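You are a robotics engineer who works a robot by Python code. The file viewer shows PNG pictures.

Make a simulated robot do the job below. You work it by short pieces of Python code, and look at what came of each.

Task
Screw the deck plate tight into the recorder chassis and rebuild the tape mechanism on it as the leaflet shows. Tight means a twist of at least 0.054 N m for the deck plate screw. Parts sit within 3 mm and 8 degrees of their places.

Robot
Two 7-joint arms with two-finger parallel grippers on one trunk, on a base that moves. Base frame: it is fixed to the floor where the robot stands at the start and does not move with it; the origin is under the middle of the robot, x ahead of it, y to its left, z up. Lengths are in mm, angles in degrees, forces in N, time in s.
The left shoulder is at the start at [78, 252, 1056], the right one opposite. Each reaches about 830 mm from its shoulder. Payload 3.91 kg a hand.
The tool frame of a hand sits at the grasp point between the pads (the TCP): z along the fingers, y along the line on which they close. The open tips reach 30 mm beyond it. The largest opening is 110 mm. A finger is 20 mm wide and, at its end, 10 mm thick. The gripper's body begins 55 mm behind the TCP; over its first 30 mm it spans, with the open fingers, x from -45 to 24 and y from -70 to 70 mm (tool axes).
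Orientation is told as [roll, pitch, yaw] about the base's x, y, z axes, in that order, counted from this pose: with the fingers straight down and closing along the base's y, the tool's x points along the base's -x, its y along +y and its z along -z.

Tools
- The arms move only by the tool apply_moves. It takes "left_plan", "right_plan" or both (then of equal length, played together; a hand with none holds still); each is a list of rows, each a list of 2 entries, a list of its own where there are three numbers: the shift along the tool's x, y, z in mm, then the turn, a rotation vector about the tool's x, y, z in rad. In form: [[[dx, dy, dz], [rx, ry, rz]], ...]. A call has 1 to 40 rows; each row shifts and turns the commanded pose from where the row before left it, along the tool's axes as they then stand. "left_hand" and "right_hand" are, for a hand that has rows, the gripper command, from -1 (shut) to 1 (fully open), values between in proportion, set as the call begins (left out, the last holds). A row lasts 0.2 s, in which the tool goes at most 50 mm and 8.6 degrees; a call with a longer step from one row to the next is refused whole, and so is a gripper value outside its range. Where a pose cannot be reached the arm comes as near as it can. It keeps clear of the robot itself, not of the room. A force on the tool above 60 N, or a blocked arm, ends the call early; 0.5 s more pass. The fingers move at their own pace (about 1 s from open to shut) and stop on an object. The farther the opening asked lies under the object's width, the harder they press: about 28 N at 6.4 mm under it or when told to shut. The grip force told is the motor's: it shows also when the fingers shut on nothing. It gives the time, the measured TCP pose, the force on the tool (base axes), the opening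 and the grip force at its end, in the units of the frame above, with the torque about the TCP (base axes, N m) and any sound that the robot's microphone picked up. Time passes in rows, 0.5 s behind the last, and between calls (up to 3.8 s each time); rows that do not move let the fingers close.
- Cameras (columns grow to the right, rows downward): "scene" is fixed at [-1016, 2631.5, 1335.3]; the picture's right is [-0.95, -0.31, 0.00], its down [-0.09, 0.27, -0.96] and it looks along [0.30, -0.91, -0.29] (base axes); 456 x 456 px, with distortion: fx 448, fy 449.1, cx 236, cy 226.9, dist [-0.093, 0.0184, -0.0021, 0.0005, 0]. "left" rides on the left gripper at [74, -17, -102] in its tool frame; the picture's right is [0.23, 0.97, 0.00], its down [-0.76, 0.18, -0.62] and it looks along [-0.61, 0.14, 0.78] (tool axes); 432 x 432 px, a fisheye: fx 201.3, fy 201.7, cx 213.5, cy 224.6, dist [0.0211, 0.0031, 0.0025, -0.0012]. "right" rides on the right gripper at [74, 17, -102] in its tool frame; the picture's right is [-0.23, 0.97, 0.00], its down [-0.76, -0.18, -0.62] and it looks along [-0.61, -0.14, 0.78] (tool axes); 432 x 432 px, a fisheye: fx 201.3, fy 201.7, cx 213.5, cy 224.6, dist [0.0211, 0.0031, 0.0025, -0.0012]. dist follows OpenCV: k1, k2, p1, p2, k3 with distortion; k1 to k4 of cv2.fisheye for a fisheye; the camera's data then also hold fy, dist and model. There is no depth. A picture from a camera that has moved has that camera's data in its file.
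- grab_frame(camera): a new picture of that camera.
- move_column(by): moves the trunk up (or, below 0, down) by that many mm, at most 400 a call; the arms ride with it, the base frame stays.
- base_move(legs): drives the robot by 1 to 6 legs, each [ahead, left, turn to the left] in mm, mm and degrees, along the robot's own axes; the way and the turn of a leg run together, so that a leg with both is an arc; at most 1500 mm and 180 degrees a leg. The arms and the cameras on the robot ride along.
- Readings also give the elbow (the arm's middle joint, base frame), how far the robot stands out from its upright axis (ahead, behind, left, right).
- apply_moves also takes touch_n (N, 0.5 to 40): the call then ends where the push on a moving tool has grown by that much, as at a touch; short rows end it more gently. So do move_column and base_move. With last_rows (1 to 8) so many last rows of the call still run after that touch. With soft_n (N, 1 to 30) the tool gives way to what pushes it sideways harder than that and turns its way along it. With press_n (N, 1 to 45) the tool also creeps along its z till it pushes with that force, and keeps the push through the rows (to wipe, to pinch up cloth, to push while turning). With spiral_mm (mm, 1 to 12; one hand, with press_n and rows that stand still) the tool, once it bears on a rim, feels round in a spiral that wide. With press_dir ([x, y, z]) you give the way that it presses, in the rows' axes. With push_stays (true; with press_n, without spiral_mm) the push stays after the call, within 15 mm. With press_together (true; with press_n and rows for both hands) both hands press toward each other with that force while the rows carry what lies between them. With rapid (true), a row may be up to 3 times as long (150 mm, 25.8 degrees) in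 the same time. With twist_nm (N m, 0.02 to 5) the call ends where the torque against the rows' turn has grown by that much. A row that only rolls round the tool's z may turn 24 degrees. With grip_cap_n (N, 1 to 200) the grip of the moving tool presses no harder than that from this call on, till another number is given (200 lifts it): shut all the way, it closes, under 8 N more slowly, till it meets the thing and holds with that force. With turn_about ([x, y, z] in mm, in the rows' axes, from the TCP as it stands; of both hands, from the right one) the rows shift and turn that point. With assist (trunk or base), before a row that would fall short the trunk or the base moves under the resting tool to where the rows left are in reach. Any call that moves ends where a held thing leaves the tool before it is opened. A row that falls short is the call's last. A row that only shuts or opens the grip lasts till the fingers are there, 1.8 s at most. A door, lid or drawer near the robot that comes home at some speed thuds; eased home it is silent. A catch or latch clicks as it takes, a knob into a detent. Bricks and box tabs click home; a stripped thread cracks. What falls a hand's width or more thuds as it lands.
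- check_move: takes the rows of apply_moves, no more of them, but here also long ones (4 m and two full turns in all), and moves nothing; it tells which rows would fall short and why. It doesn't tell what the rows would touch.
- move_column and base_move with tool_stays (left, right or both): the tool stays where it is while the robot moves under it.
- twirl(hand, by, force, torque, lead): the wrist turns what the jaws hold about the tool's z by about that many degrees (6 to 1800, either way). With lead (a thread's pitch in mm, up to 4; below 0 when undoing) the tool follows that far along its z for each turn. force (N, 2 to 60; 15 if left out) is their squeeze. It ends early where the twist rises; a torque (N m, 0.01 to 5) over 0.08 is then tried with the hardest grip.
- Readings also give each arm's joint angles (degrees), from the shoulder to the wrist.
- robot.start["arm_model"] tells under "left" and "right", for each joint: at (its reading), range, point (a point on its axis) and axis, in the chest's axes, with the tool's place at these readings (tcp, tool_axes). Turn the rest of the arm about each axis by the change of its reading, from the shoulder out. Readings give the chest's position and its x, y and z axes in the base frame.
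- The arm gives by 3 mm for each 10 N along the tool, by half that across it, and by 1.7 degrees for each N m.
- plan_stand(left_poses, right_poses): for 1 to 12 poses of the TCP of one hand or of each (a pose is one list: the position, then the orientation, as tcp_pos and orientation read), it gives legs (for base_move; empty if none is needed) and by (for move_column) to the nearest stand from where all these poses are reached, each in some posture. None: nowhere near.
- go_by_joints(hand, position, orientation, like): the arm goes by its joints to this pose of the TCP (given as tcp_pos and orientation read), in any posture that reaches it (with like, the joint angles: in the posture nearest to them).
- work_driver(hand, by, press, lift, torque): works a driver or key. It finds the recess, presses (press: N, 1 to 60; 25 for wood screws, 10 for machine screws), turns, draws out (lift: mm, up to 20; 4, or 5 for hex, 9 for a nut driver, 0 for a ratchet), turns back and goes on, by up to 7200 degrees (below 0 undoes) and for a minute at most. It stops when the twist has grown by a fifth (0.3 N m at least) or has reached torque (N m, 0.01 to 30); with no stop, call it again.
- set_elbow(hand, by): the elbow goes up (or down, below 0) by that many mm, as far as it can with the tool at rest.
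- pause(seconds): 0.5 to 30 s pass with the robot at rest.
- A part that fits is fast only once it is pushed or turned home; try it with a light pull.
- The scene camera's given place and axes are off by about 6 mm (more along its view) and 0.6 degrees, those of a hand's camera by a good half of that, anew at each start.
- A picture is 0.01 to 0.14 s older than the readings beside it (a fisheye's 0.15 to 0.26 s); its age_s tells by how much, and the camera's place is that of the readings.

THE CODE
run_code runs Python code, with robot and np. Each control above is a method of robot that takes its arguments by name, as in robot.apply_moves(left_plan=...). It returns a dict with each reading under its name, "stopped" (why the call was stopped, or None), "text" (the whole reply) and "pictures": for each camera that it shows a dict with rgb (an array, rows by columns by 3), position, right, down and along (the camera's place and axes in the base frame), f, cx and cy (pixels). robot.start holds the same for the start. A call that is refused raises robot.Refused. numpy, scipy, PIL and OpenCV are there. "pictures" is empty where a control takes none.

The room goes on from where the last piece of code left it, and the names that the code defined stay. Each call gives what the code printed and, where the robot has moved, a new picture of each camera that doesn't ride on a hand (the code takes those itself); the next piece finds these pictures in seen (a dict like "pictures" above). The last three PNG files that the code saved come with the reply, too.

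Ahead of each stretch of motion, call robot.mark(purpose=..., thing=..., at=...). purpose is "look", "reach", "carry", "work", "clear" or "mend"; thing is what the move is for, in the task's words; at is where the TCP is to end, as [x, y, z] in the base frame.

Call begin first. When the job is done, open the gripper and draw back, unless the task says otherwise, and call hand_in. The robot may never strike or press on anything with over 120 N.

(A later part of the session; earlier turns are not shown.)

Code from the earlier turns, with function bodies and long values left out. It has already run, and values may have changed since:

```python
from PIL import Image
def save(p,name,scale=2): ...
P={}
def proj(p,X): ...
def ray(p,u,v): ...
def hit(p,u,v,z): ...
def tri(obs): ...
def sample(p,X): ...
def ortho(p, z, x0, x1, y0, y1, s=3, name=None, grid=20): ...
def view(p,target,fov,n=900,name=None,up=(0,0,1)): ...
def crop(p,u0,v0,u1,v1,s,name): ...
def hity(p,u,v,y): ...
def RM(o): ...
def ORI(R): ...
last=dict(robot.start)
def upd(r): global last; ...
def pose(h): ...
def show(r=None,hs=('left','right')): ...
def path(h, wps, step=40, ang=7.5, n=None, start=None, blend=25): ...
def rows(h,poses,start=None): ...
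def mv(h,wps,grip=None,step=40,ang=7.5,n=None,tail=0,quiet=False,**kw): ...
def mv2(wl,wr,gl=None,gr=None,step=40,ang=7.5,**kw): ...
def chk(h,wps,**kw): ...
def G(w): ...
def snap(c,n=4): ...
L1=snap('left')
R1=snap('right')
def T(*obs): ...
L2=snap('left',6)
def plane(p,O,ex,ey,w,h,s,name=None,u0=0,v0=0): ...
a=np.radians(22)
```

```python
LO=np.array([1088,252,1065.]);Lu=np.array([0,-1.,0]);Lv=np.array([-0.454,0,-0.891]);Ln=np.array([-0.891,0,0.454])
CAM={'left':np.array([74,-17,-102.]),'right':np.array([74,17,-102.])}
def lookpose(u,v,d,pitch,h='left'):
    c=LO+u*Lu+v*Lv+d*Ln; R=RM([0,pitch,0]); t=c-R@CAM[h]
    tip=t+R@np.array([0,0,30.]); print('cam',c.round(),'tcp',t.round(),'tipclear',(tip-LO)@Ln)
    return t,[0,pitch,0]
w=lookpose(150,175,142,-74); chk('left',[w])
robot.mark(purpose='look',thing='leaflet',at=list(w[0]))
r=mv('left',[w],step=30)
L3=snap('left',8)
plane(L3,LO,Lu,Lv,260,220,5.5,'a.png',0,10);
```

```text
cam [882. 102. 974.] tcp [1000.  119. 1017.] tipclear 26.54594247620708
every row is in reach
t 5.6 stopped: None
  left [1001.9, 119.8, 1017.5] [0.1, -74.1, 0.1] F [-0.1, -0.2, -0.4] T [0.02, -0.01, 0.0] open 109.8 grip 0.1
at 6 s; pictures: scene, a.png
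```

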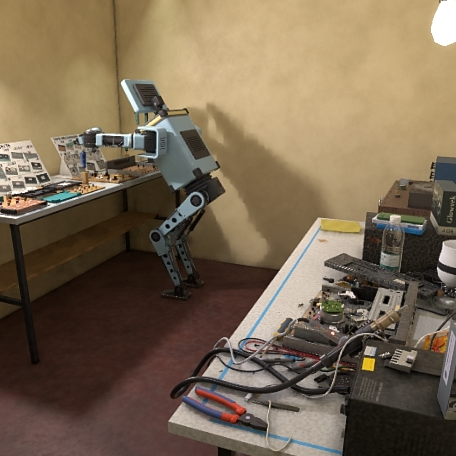

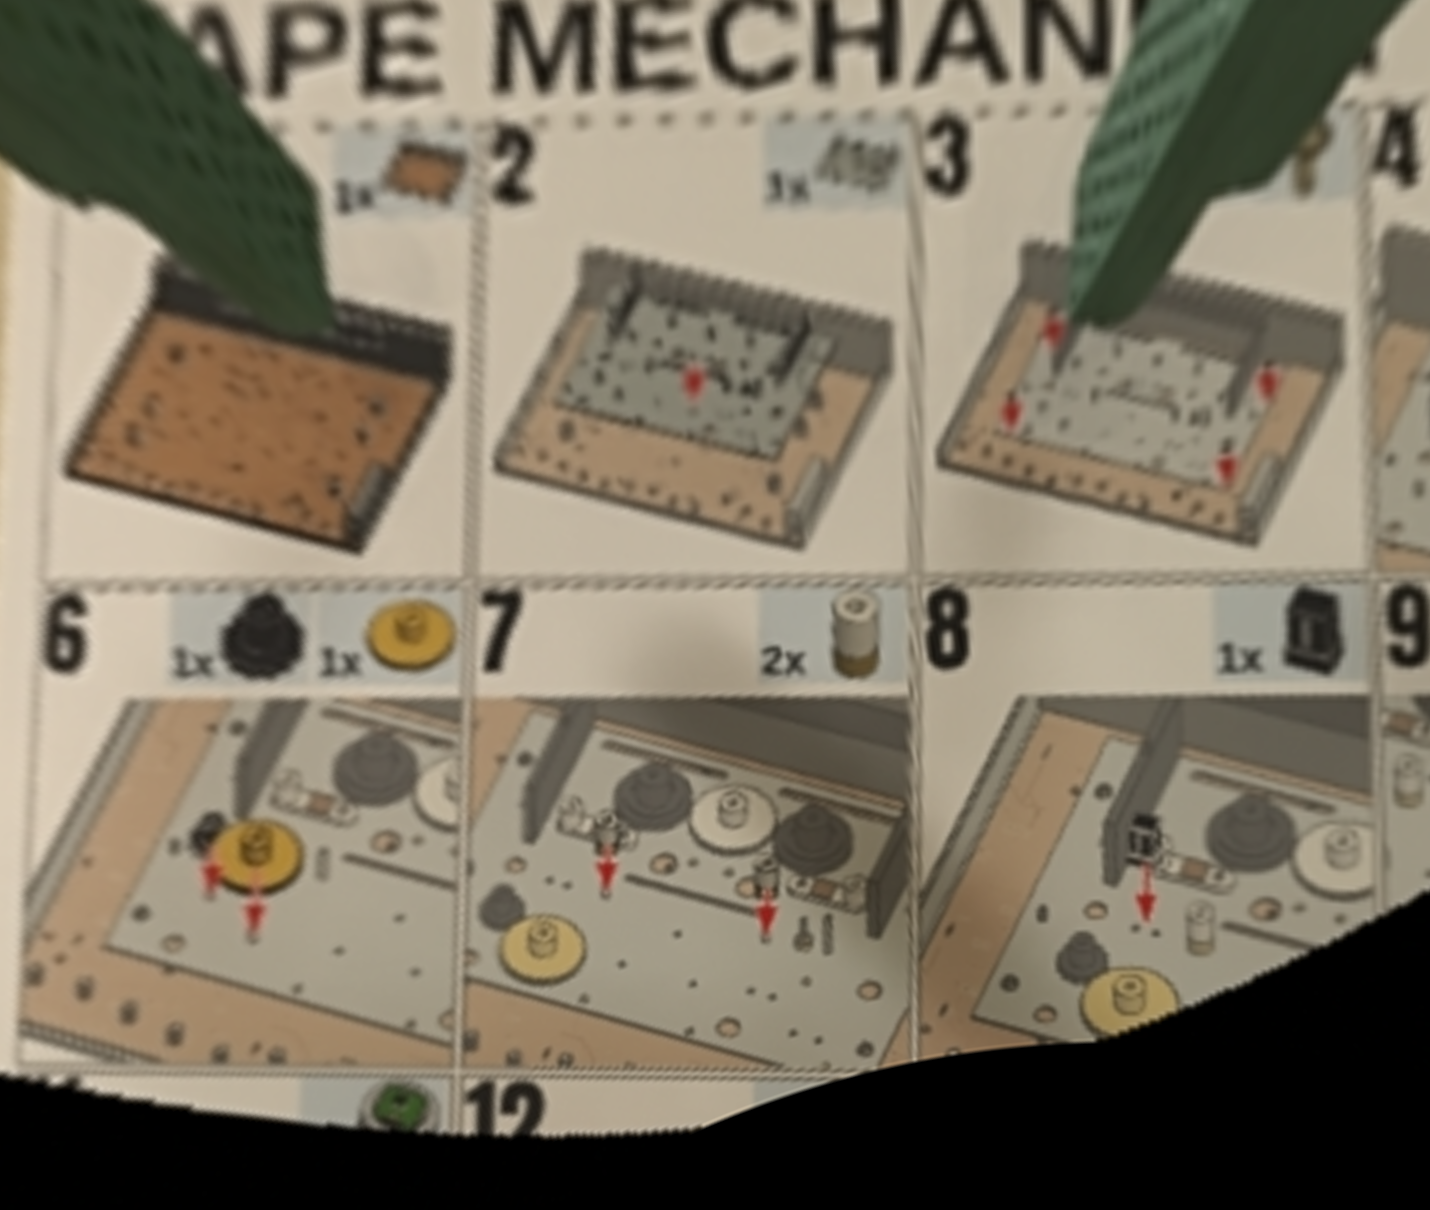

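```python
w=lookpose(315,165,138,-74); chk('left',[w])
robot.mark(purpose='look',thing='leaflet',at=list(w[0]))
r=mv('left',[w],step=35)
L4=snap('left',8)
plane(L4,LO,Lu,Lv,260,200,5.5,'a.png',165,10);
plane(L4,LO,Lu,Lv,170,90,9,'b.png',245,25);
plane(L4,LO,Lu,Lv,170,95,9,'c.png',245,110);
```

```text
cam [890. -63. 981.] tcp [1009.  -46. 1024.] tipclear 22.54595447620706
every row is in reach
t 7.0 stopped: None
  left [1004.5, -45.2, 1021.2] [0.1, -73.9, -0.4] F [-0.5, -0.3, 0.3] T [-0.01, -0.03, 0.01] open 109.8 grip 0.1
at 7 s; pictures: scene, a.png, b.png, c.png
```

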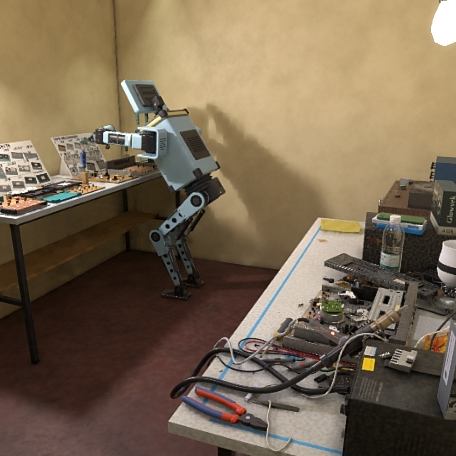

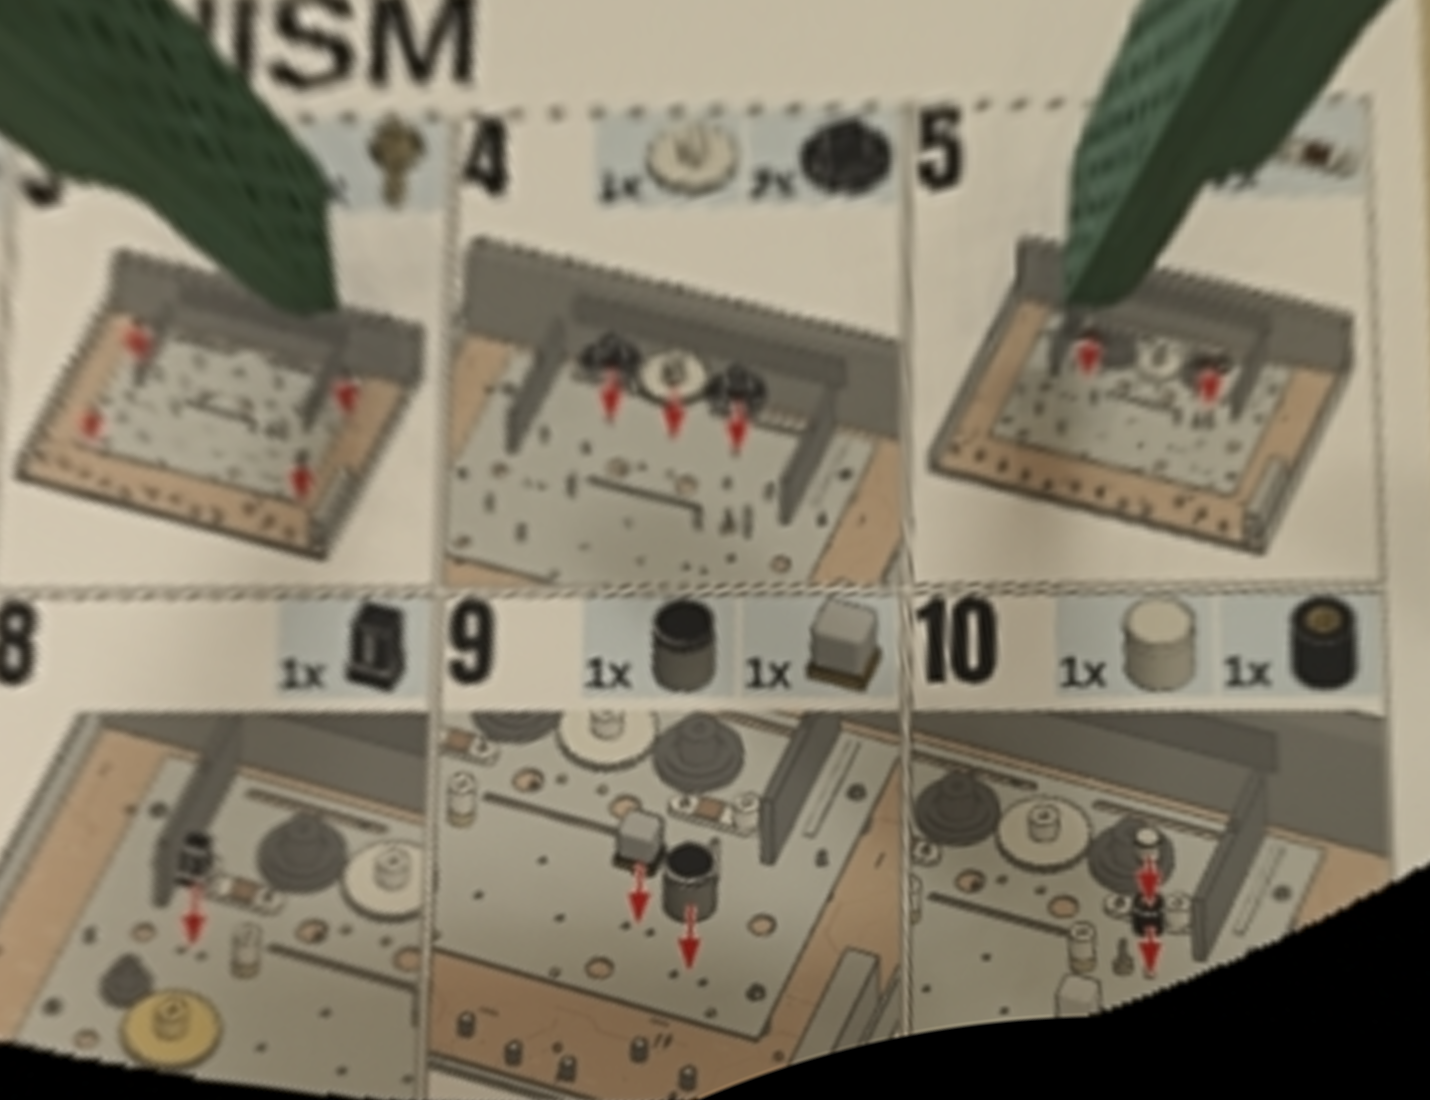

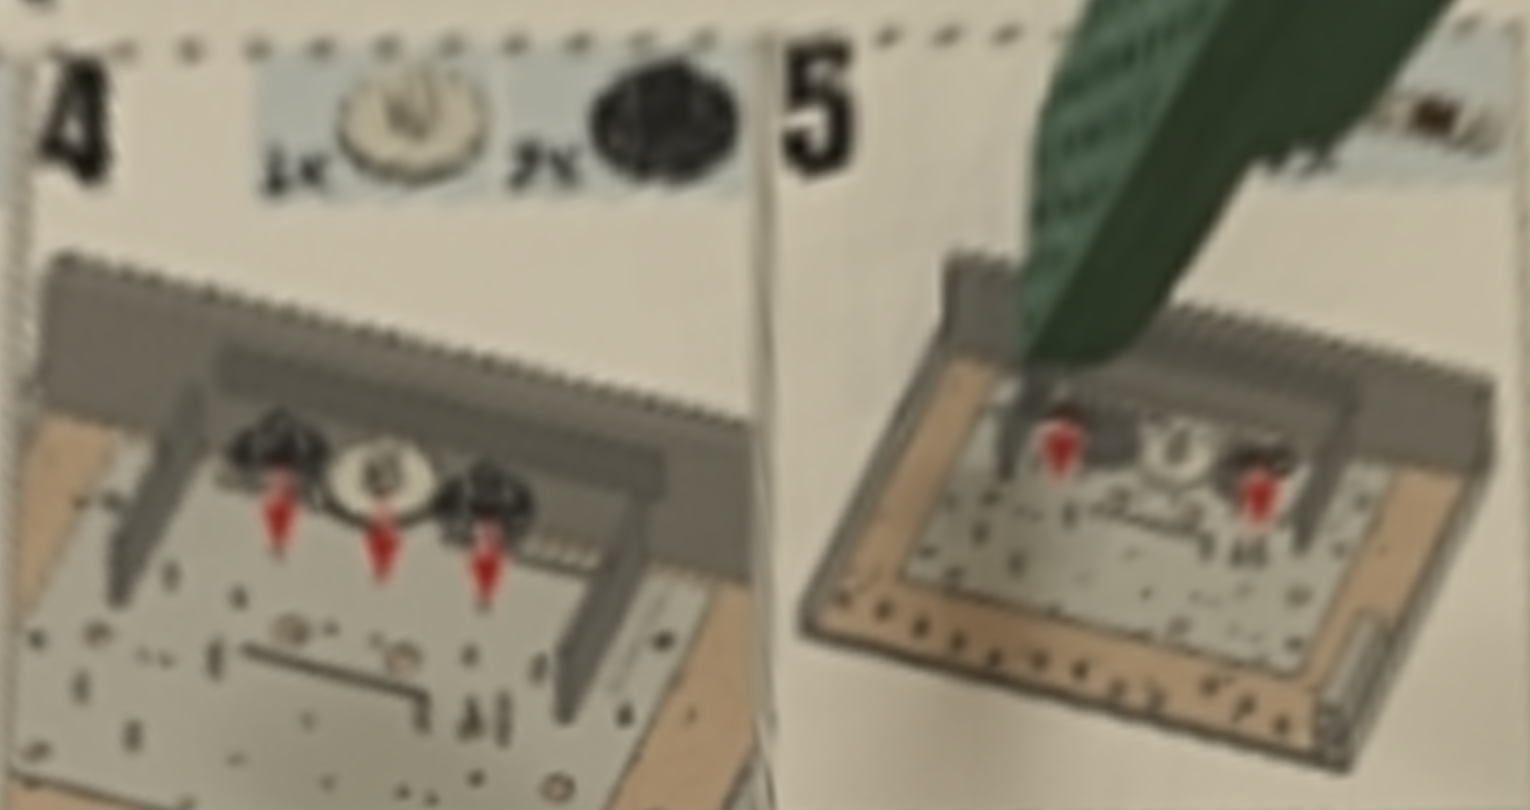

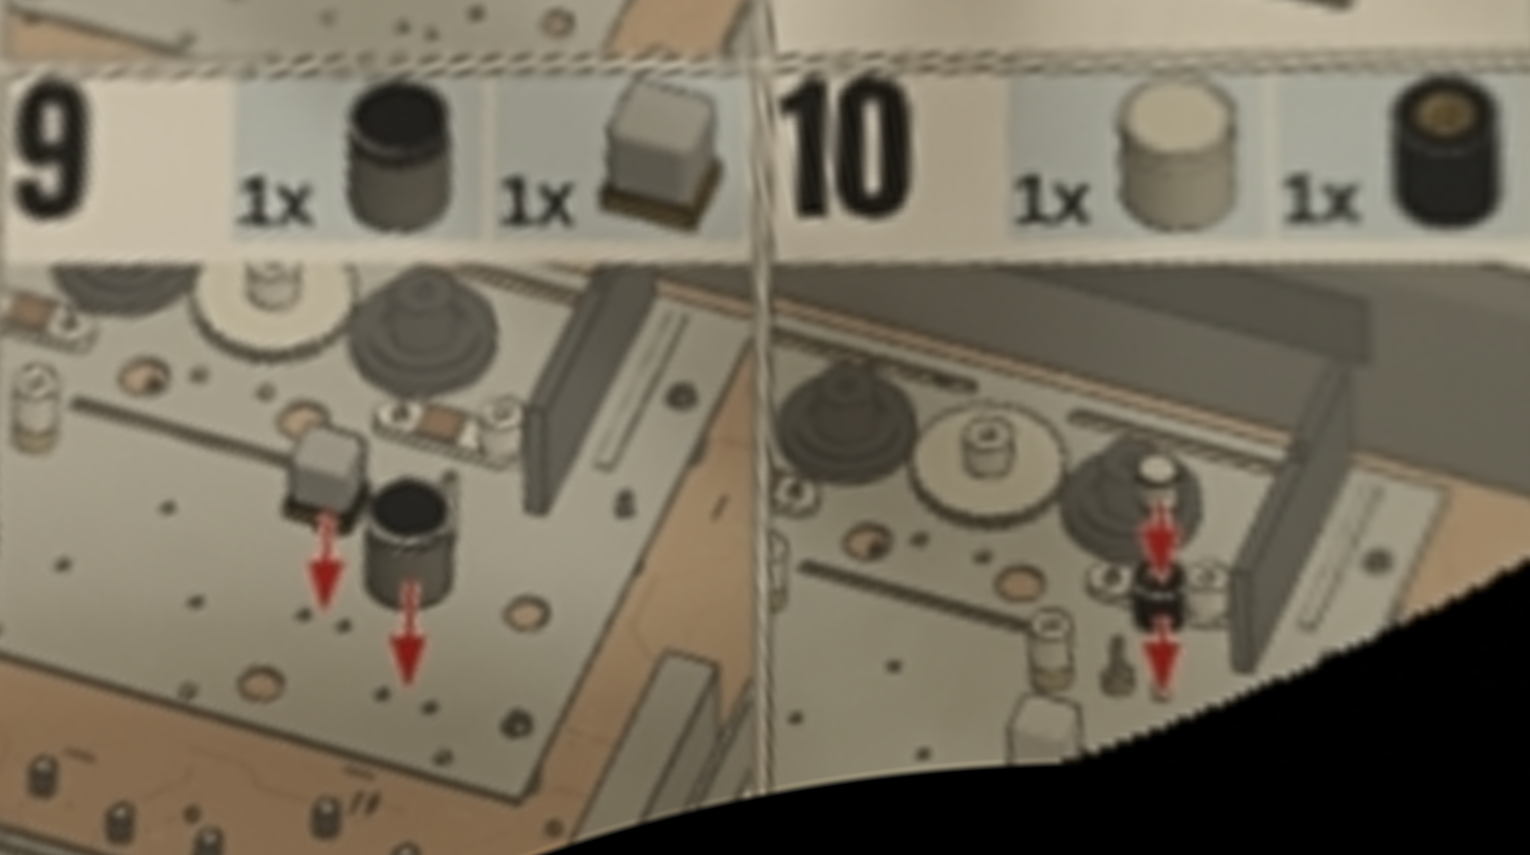

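```python
w=lookpose(305,226,158,-60); chk('left',[w])
robot.mark(purpose='look',thing='leaflet',at=list(w[0]))
r=mv('left',[w],step=25)
L5=snap('left',8)
plane(L5,LO,Lu,Lv,420,303,3.4,'a.png',0,0);
plane(L5,LO,Lu,Lv,130,105,11,'b.png',285,195);
plane(L5,LO,Lu,Lv,210,105,7,'c.png',80,195);
```

```text
cam [845. -53. 935.] tcp [970. -36. 948.] tipclear 22.308535675646628
every row is in reach
t 8.1 stopped: None
  left [970.7, -35.9, 949.7] [-0.2, -59.9, 0.3] F [0.9, -0.3, 0.2] T [0.02, -0.01, -0.03] open 109.8 grip 0.1
at 8 s; pictures: scene, a.png, b.png, c.png
```

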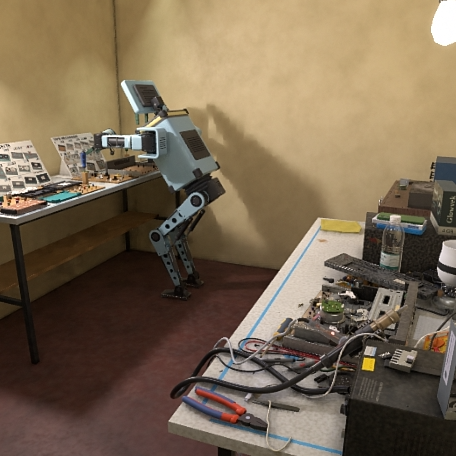

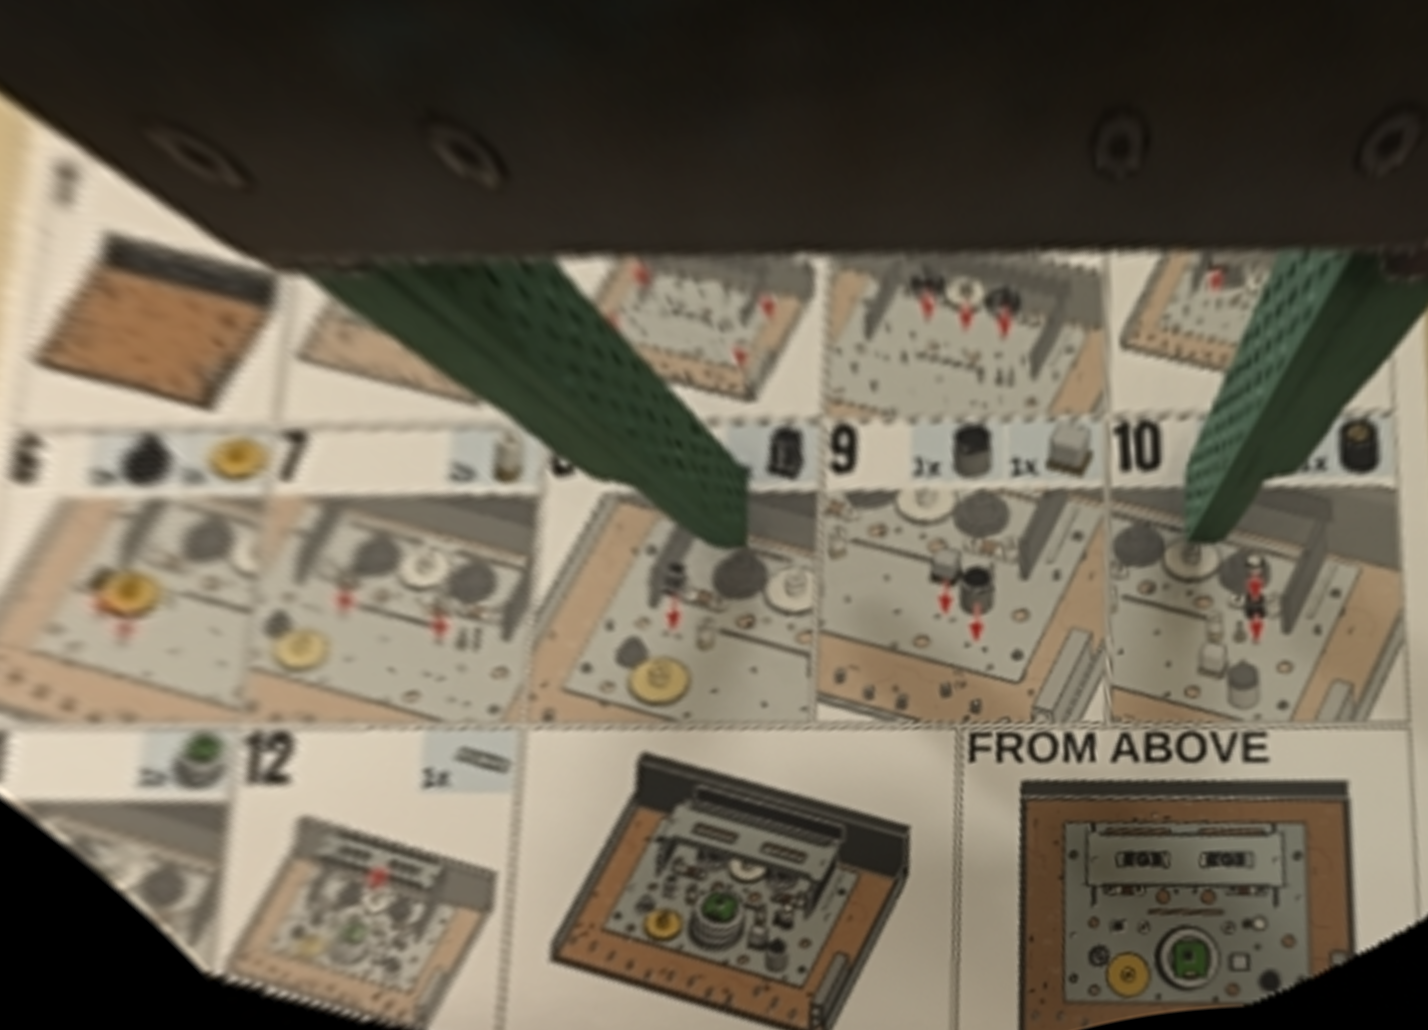

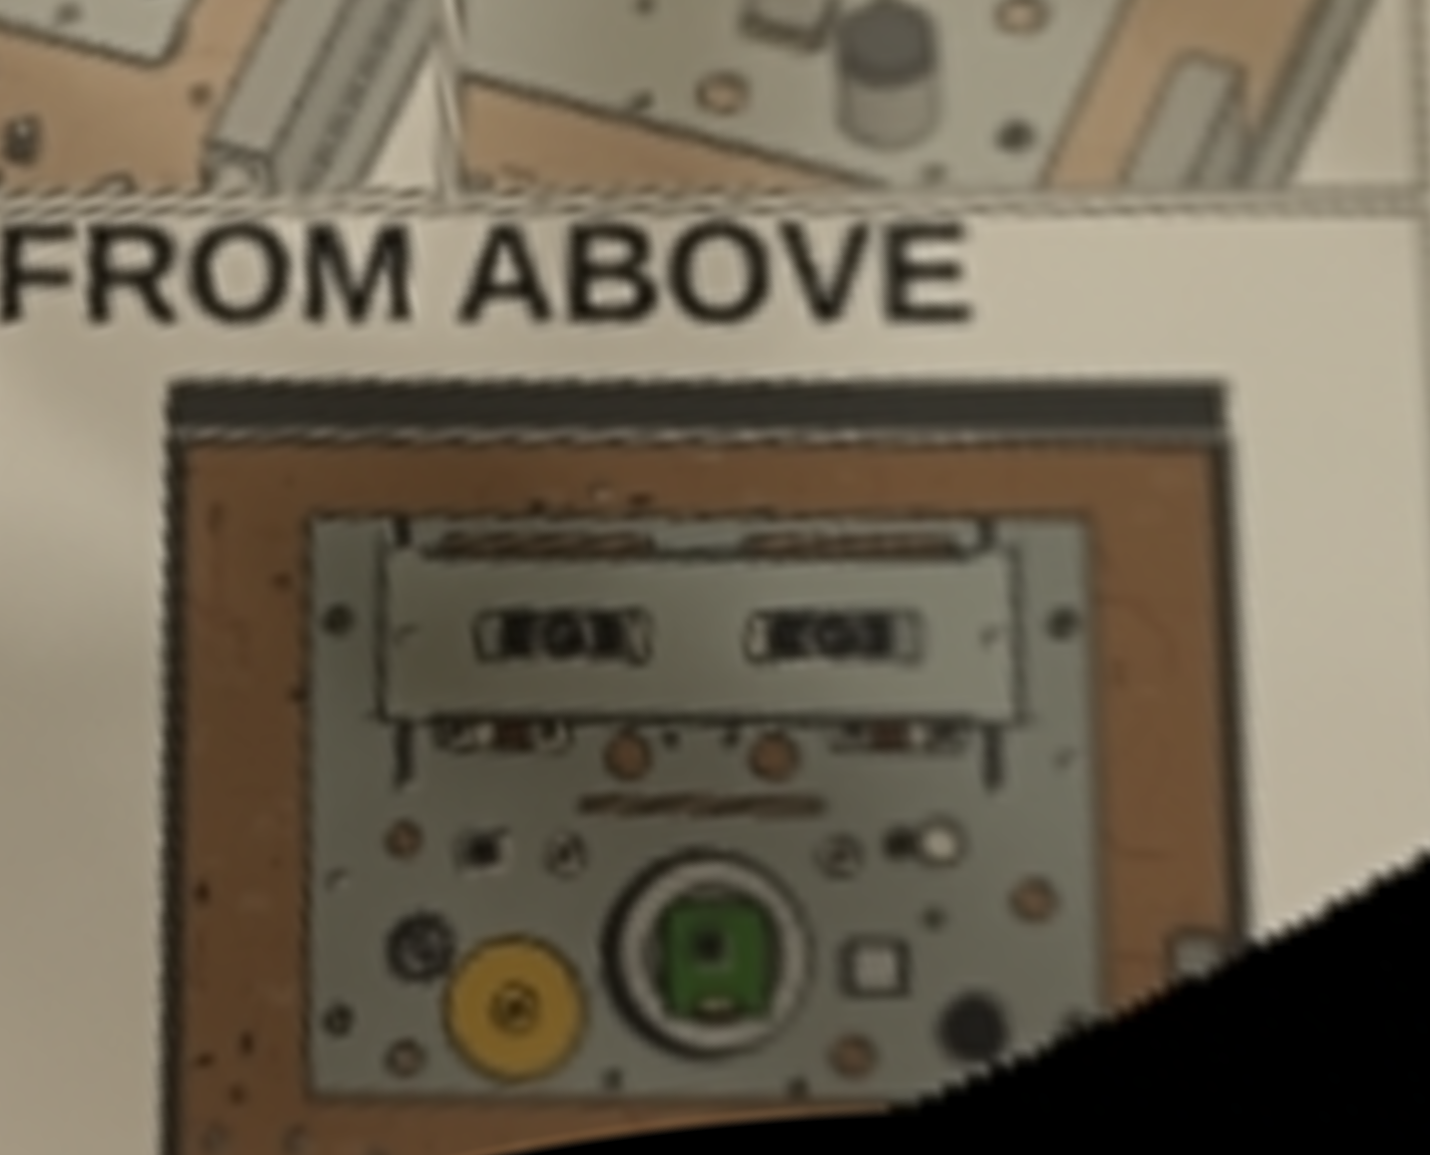

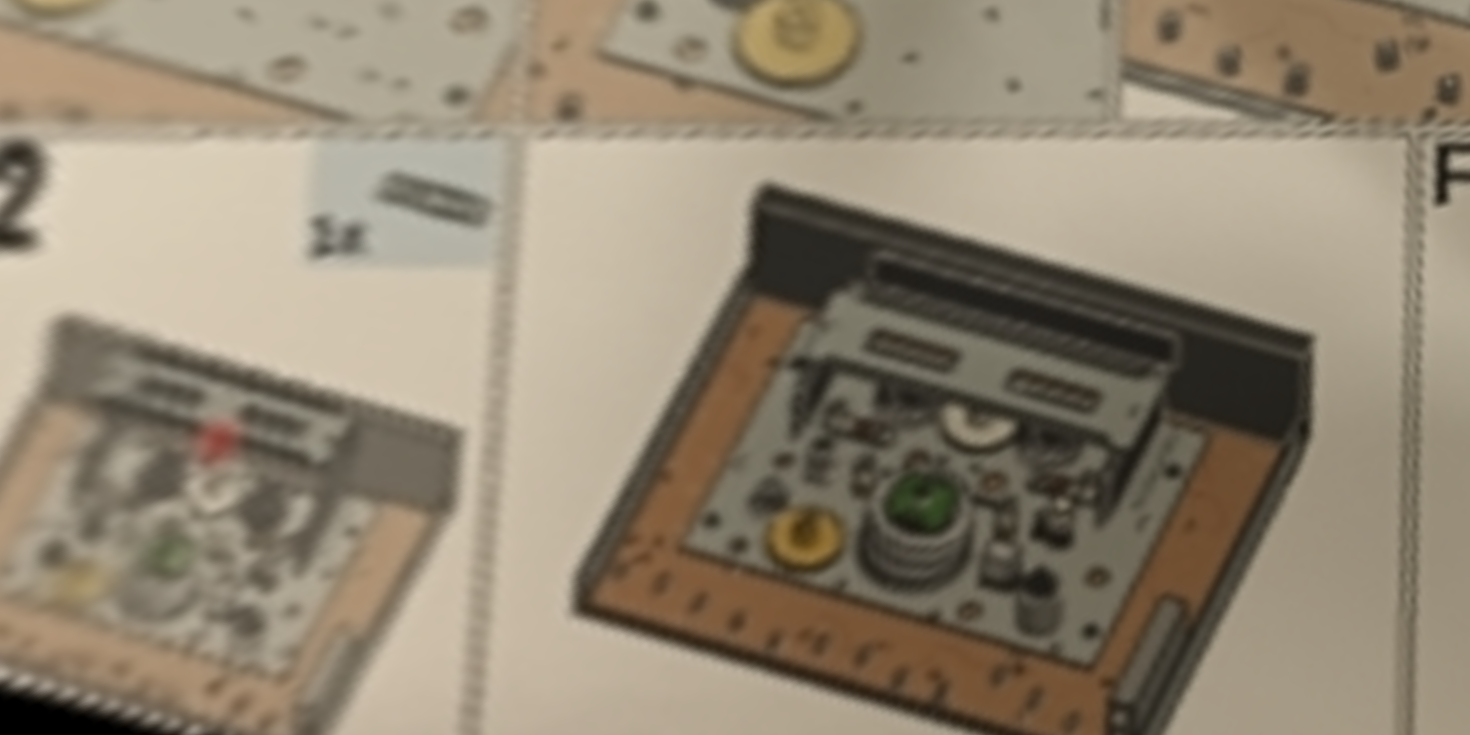

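```python
print(hit(R1,257/2,193/2,0),hit(R1,226/2,95/2,0),hit(P['right'],232/2,100/2,0),hit(P['right'],325/2,385/2,0),hit(P['left'],190/2,200/2,0),hit(P['left'],211/2,45/2,0))
print(hit(R1,86/2,295/2,795))
view(R1,[720,-480,815],50,1100,'a.png',up=(1,0,0));
view(L5,[960,-430,900],70,900,'b.png');
crop(seen['scene'],60,110,200,220,8,'c.png')
```

```text
[ 442.31700279 -623.84446606    0.        ] [ 101.64345446 -618.85251757    0.        ] [-154.02213758 -603.72741568    0.        ] [ 873.07971217 -639.39121374    0.        ] [ 504.37324752 -625.38779105    0.        ] [   1.17252382 -615.18914905    0.        ]
[ 521.119807   -621.00176462  795.        ]
at 8 s; pictures: a.png, b.png, c.png
```

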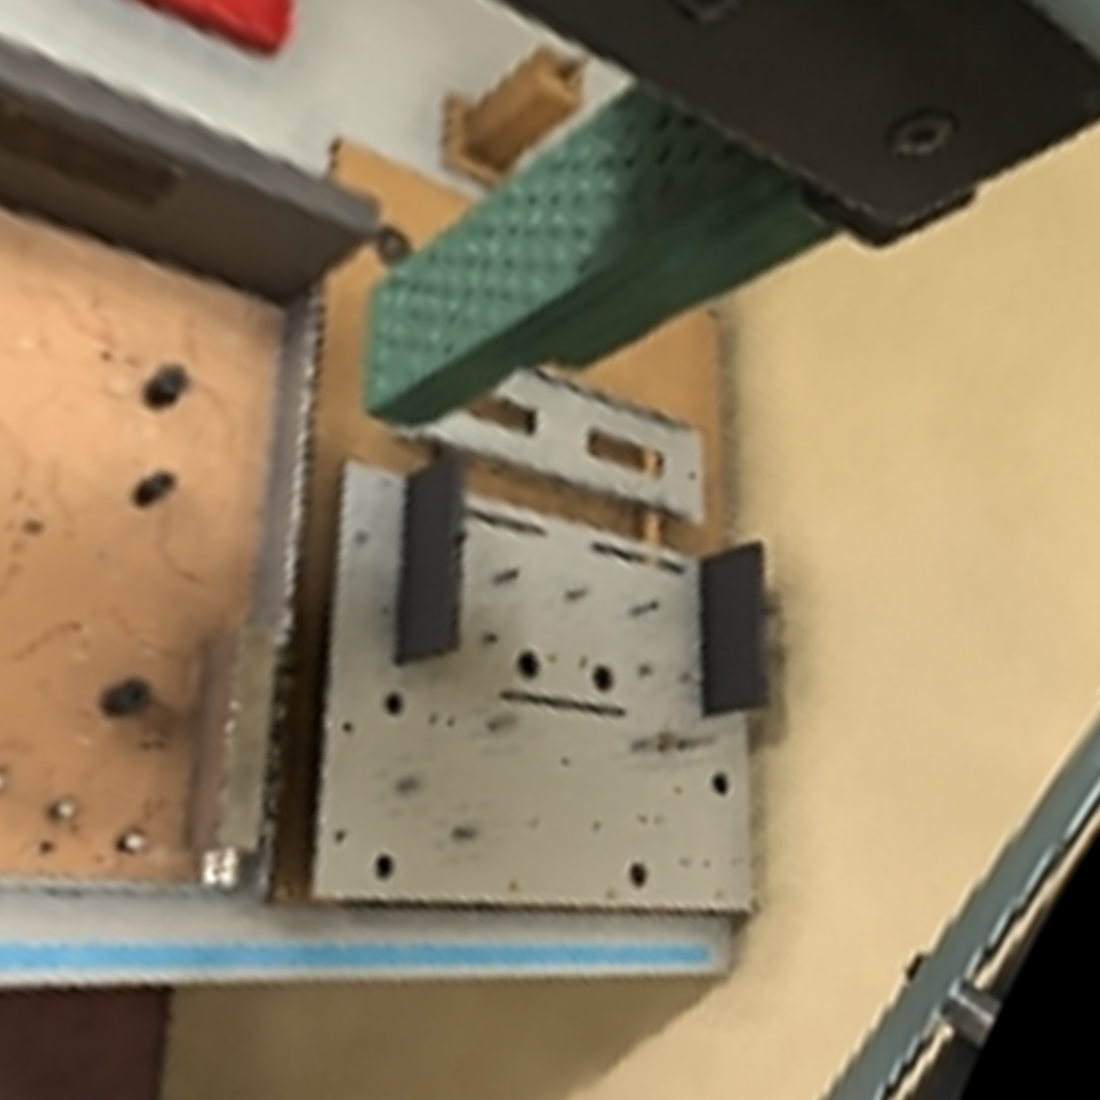

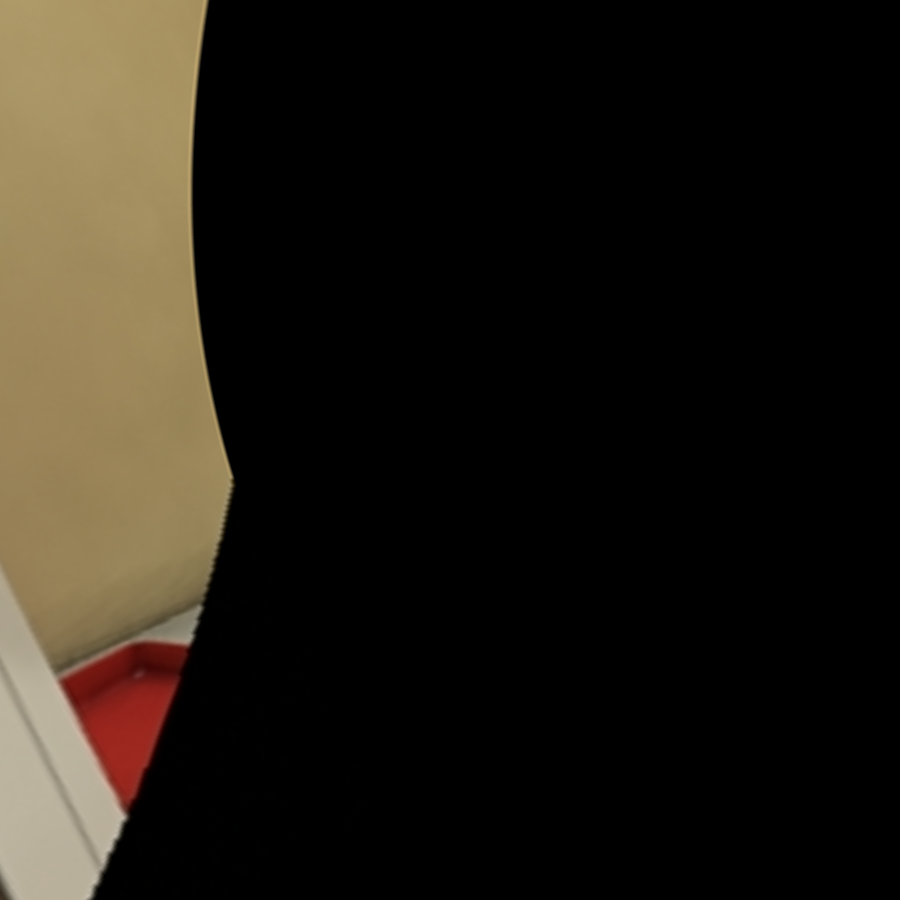

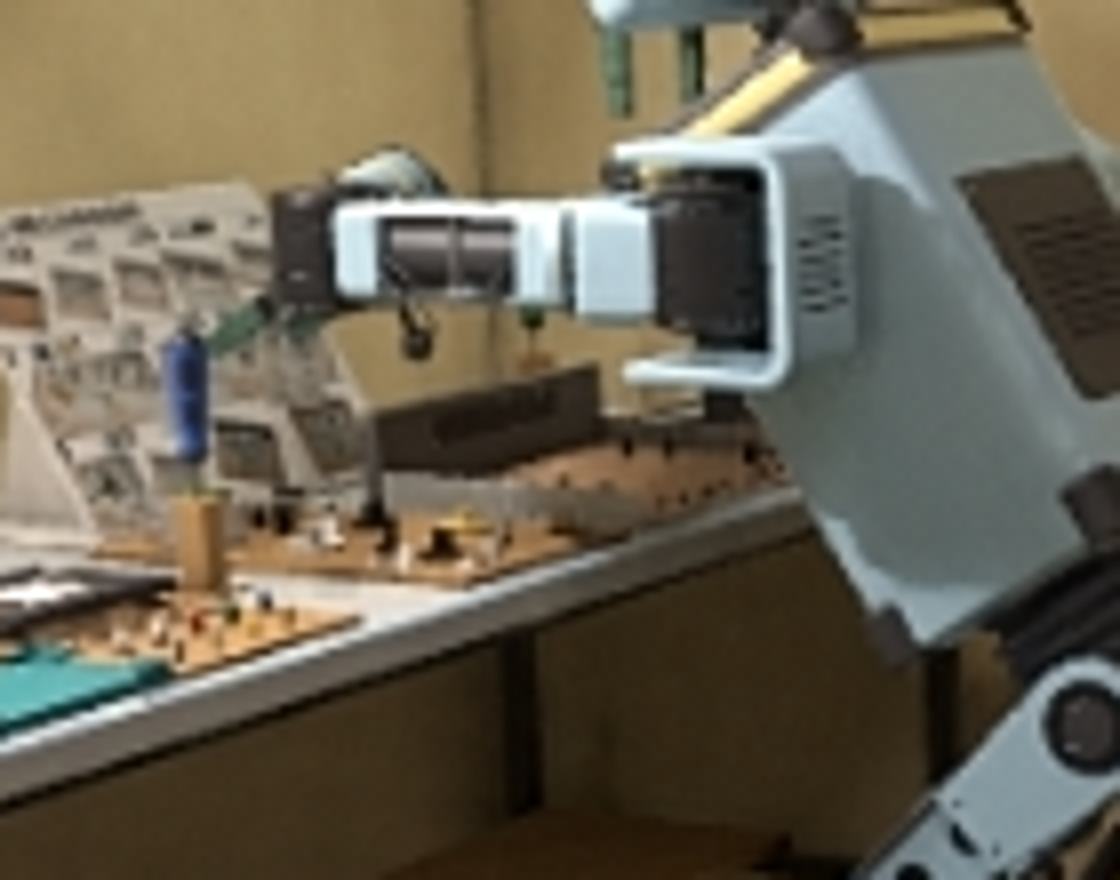

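```python
robot.mark(purpose='reach',thing='deck plate',at=[720,-165,965])
r=mv2([([890,50,995],[0,-30,0]),([770,170,985],[0,0,0])],[([720,-165,965],[0,0,0])])
print(last['right_elbow'],last['left_elbow'],last['stands out'],last['chest position'])
L6=snap('left',6);R2=snap('right',6)
ortho(R2,820,550,860,-350,40,s=3.6,name='a.png')
ortho(L6,803,550,940,40,300,s=3.4,name='b.png')
save(R2,'c.png')
```

```text
t 10.5 stopped: None
  left [768.8, 168.8, 983.4] [0.1, -0.3, 0.1] F [-0.2, 0.1, 0.3] T [-0.01, -0.04, 0.02] open 109.8 grip 0.0
  right [720.5, -164.2, 965.6] [0.0, 0.1, 0.0] F [0.4, 0.1, 0.4] T [-0.02, -0.02, 0.01] open 109.8 grip 0.0
[618.2, -451.6, 1110.6] [636.5, 436.0, 1100.6] [534.0, 312.0, 505.0, 519.0] [342.0, 0.1, 1068.4]
at 11 s; pictures: scene, a.png, b.png, c.png
```

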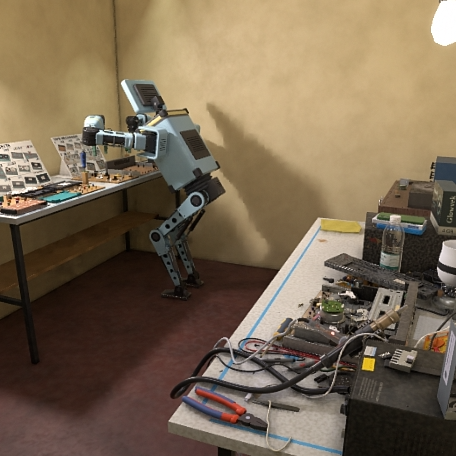

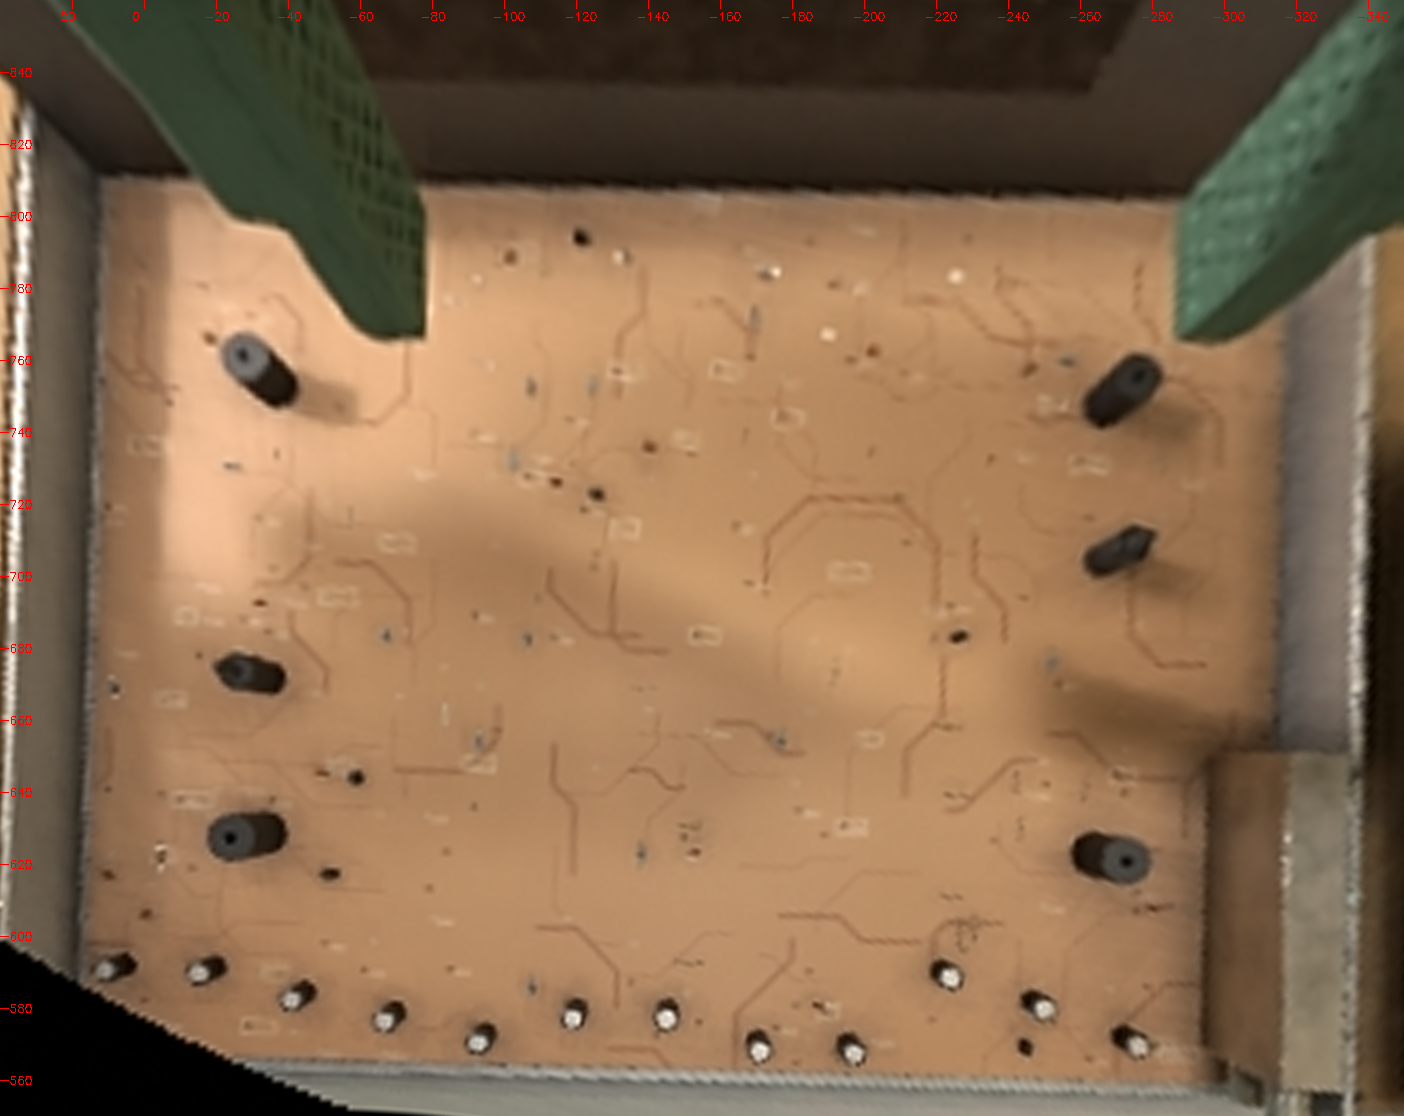

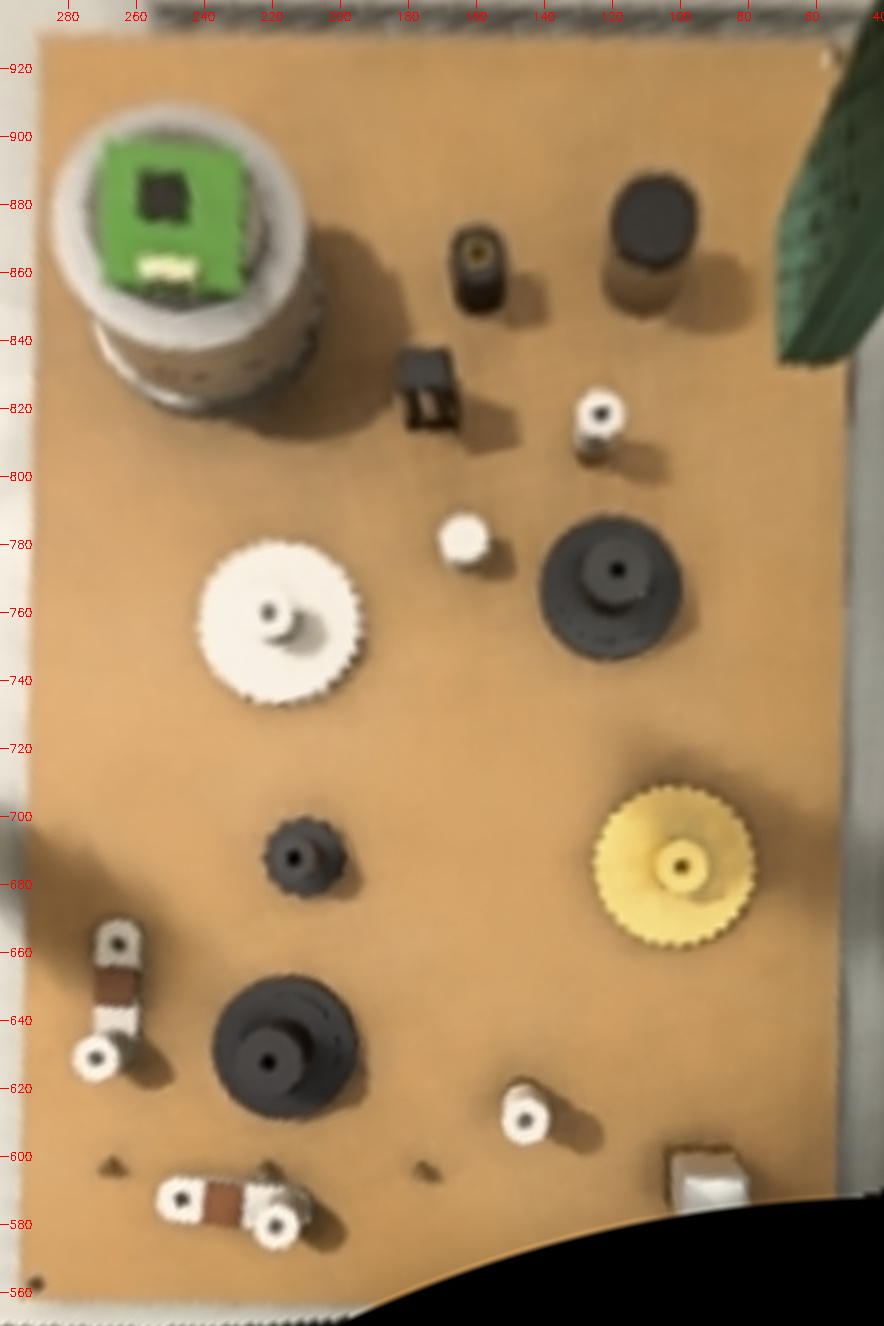

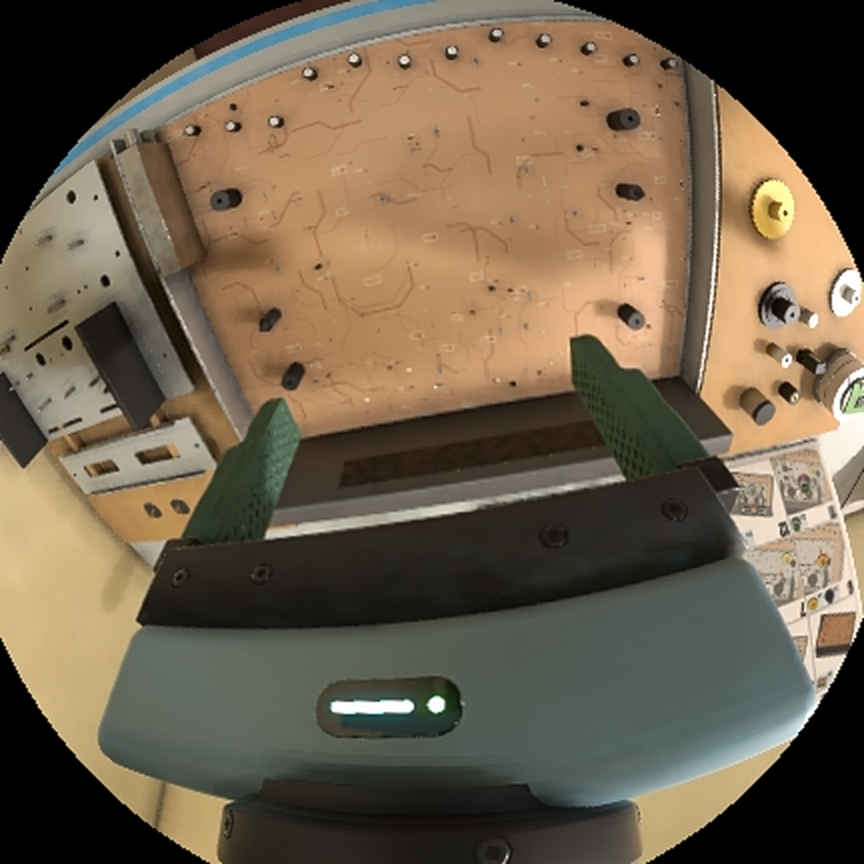

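```python
def chk1(h,p,o,sh=(0,0,0)):
    r=robot.check_move(**{h+'_plan':rows(h,[(np.array(p,float)-sh,RM(o))])});print(p,o,'->',r['text'][:260])
for sh in [(20,110,0),(50,110,0)]:
    print(sh)
    for p,o in [([660,-395,870],[0,0,0]),([860,-520,840],[0,0,0]),([950,-440,1000],[0,0,0]),([625,-25,1020],[0,0,0]),([625,-272,1020],[0,0,0]),([760,-25,1020],[0,0,0]),([860,240,860],[0,0,0]),([640,265,840],[0,0,0]),([590,220,840],[0,0,0]),([590,90,840],[0,0,0])]:
        chk1('right',p,o,np.array(sh))
```

```text
(20, 110, 0)
[660, -395, 870] [0, 0, 0] -> every row is in reach
[860, -520, 840] [0, 0, 0] -> right hand would fall short: row 1 (row 1: joint 7 at its end (1 is at the shoulder); short by 94.0 mm and 0.0 degrees; another posture of the arm reaches the last pose; with assist the robot looks for a place from which the rows are in reach)
[950, -440, 1000] [0, 0, 0] -> right hand would fall short: row 1 (row 1: joint 7 at its end (1 is at the shoulder); short by 83.0 mm and 0.0 degrees; no clear posture reaches the last pose from here; it does with the base 100.0 mm ahead and 0.0 to the left; it does with the tool turned by 
[625, -25, 1020] [0, 0, 0] -> every row is in reach
[625, -272, 1020] [0, 0, 0] -> every row is in reach
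[760, -25, 1020] [0, 0, 0] -> every row is in reach
[860, 240, 860] [0, 0, 0] -> right hand would fall short: row 1 (row 1: the arm would meet the other arm; short by 44.0 mm and 0.0 degrees; no clear posture reaches the last pose from here; it does with the base 0.0 mm ahead and 100.0 to the left; it does with the tool turned by [15.0, 0.
[640, 265, 840] [0, 0, 0] -> every row is in reach
[590, 220, 840] [0, 0, 0] -> every row is in reach
[590, 90, 840] [0, 0, 0] -> every row is in reach
(50, 110, 0)
[660, -395, 870] [0, 0, 0] -> every row is in reach
[860, -520, 840] [0, 0, 0] -> right hand would fall short: row 1 (row 1: joint 7 at its end (1 is at the shoulder); short by 82.0 mm and 0.0 degrees; another posture of the arm reaches the last pose; with assist the robot looks for a place from which the rows are in reach)
[950, -440, 1000] [0, 0, 0] -> right hand would fall short: row 1 (row 1: joint 7 at its end (1 is at the shoulder); short by 62.0 mm and 0.0 degrees; another posture of the arm reaches the last pose; with assist the robot looks for a place from which the rows are in reach)
[625, -25, 1020] [0, 0, 0] -> right hand would fall short: row 1 (row 1: the arm would meet the robot's body; short by 29.0 mm and 0.0 degrees; the last pose is in reach with the trunk moved by -50.0 mm; with assist the robot looks for a place from which the rows are in reach)
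[625, -272, 1020] [0, 0, 0] -> every row is in reach
[760, -25, 1020] [0, 0, 0] -> every row is in reach
[860, 240, 860] [0, 0, 0] -> right hand would fall short: row 1 (row 1: the arm would meet the other arm; short by 76.0 mm and 0.0 degrees; the last pose is in reach with the trunk moved by 100.0 mm; with assist the robot looks for a place from which the rows are in reach)
[640, 265, 840] [0, 0, 0] -> every row is in reach
[590, 220, 840] [0, 0, 0] -> every row is in reach
[590, 90, 840] [0, 0, 0] -> every row is in reach
at 11 s; pictures: scene
```

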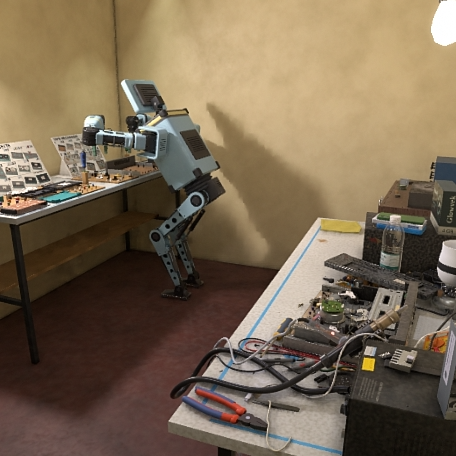

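```python
robot.mark(purpose='reach',thing='deck plate',at=[720,-165,965])
r=upd(robot.base_move(legs=[[25,110,0]],tool_stays='both'));print(r['text'])
```

```text
time: 13.7
left_tcp_pos: [768.6, 168.9, 983.5]
left_orientation: [0.1, -0.3, 0.2]
left_wrist_force: [-0.1, 0.0, 0.7]
left_torque: [-0.01, 0.02, 0.02]
left_opening: 109.8
left_grasp_force: 0.1
left_joint angles: [132.3, 22.8, -81.1, 103.3, 101.4, -100.2, 82.4]
left_elbow: [696.9, 462.5, 1114.3]
right_tcp_pos: [721.0, -165.9, 963.6]
right_orientation: [0.0, 0.1, 0.0]
right_wrist_force: [0.2, -0.1, 0.0]
right_torque: [0.02, 0.0, -0.03]
right_opening: 109.8
right_grasp_force: 0.1
right_joint angles: [133.7, 62.2, -83.8, 124.7, -76.5, 100.0, -116.0]
right_elbow: [560.2, -422.6, 1095.2]
trunk travel left (down, up): [-319.0, 196.0]
robot x, y, heading: [307.5, 106.6, 0.1]
stands out: [506.0, 313.0, 415.0, 599.0]
chest position: [368.0, 107.7, 1066.1]
chest axes: [[0.8424, 0.0001, -0.5389], [-0.0001, 1.0, -0.0001], [0.5389, 0.0002, 0.8424]]
at 14 s; pictures: scene
```

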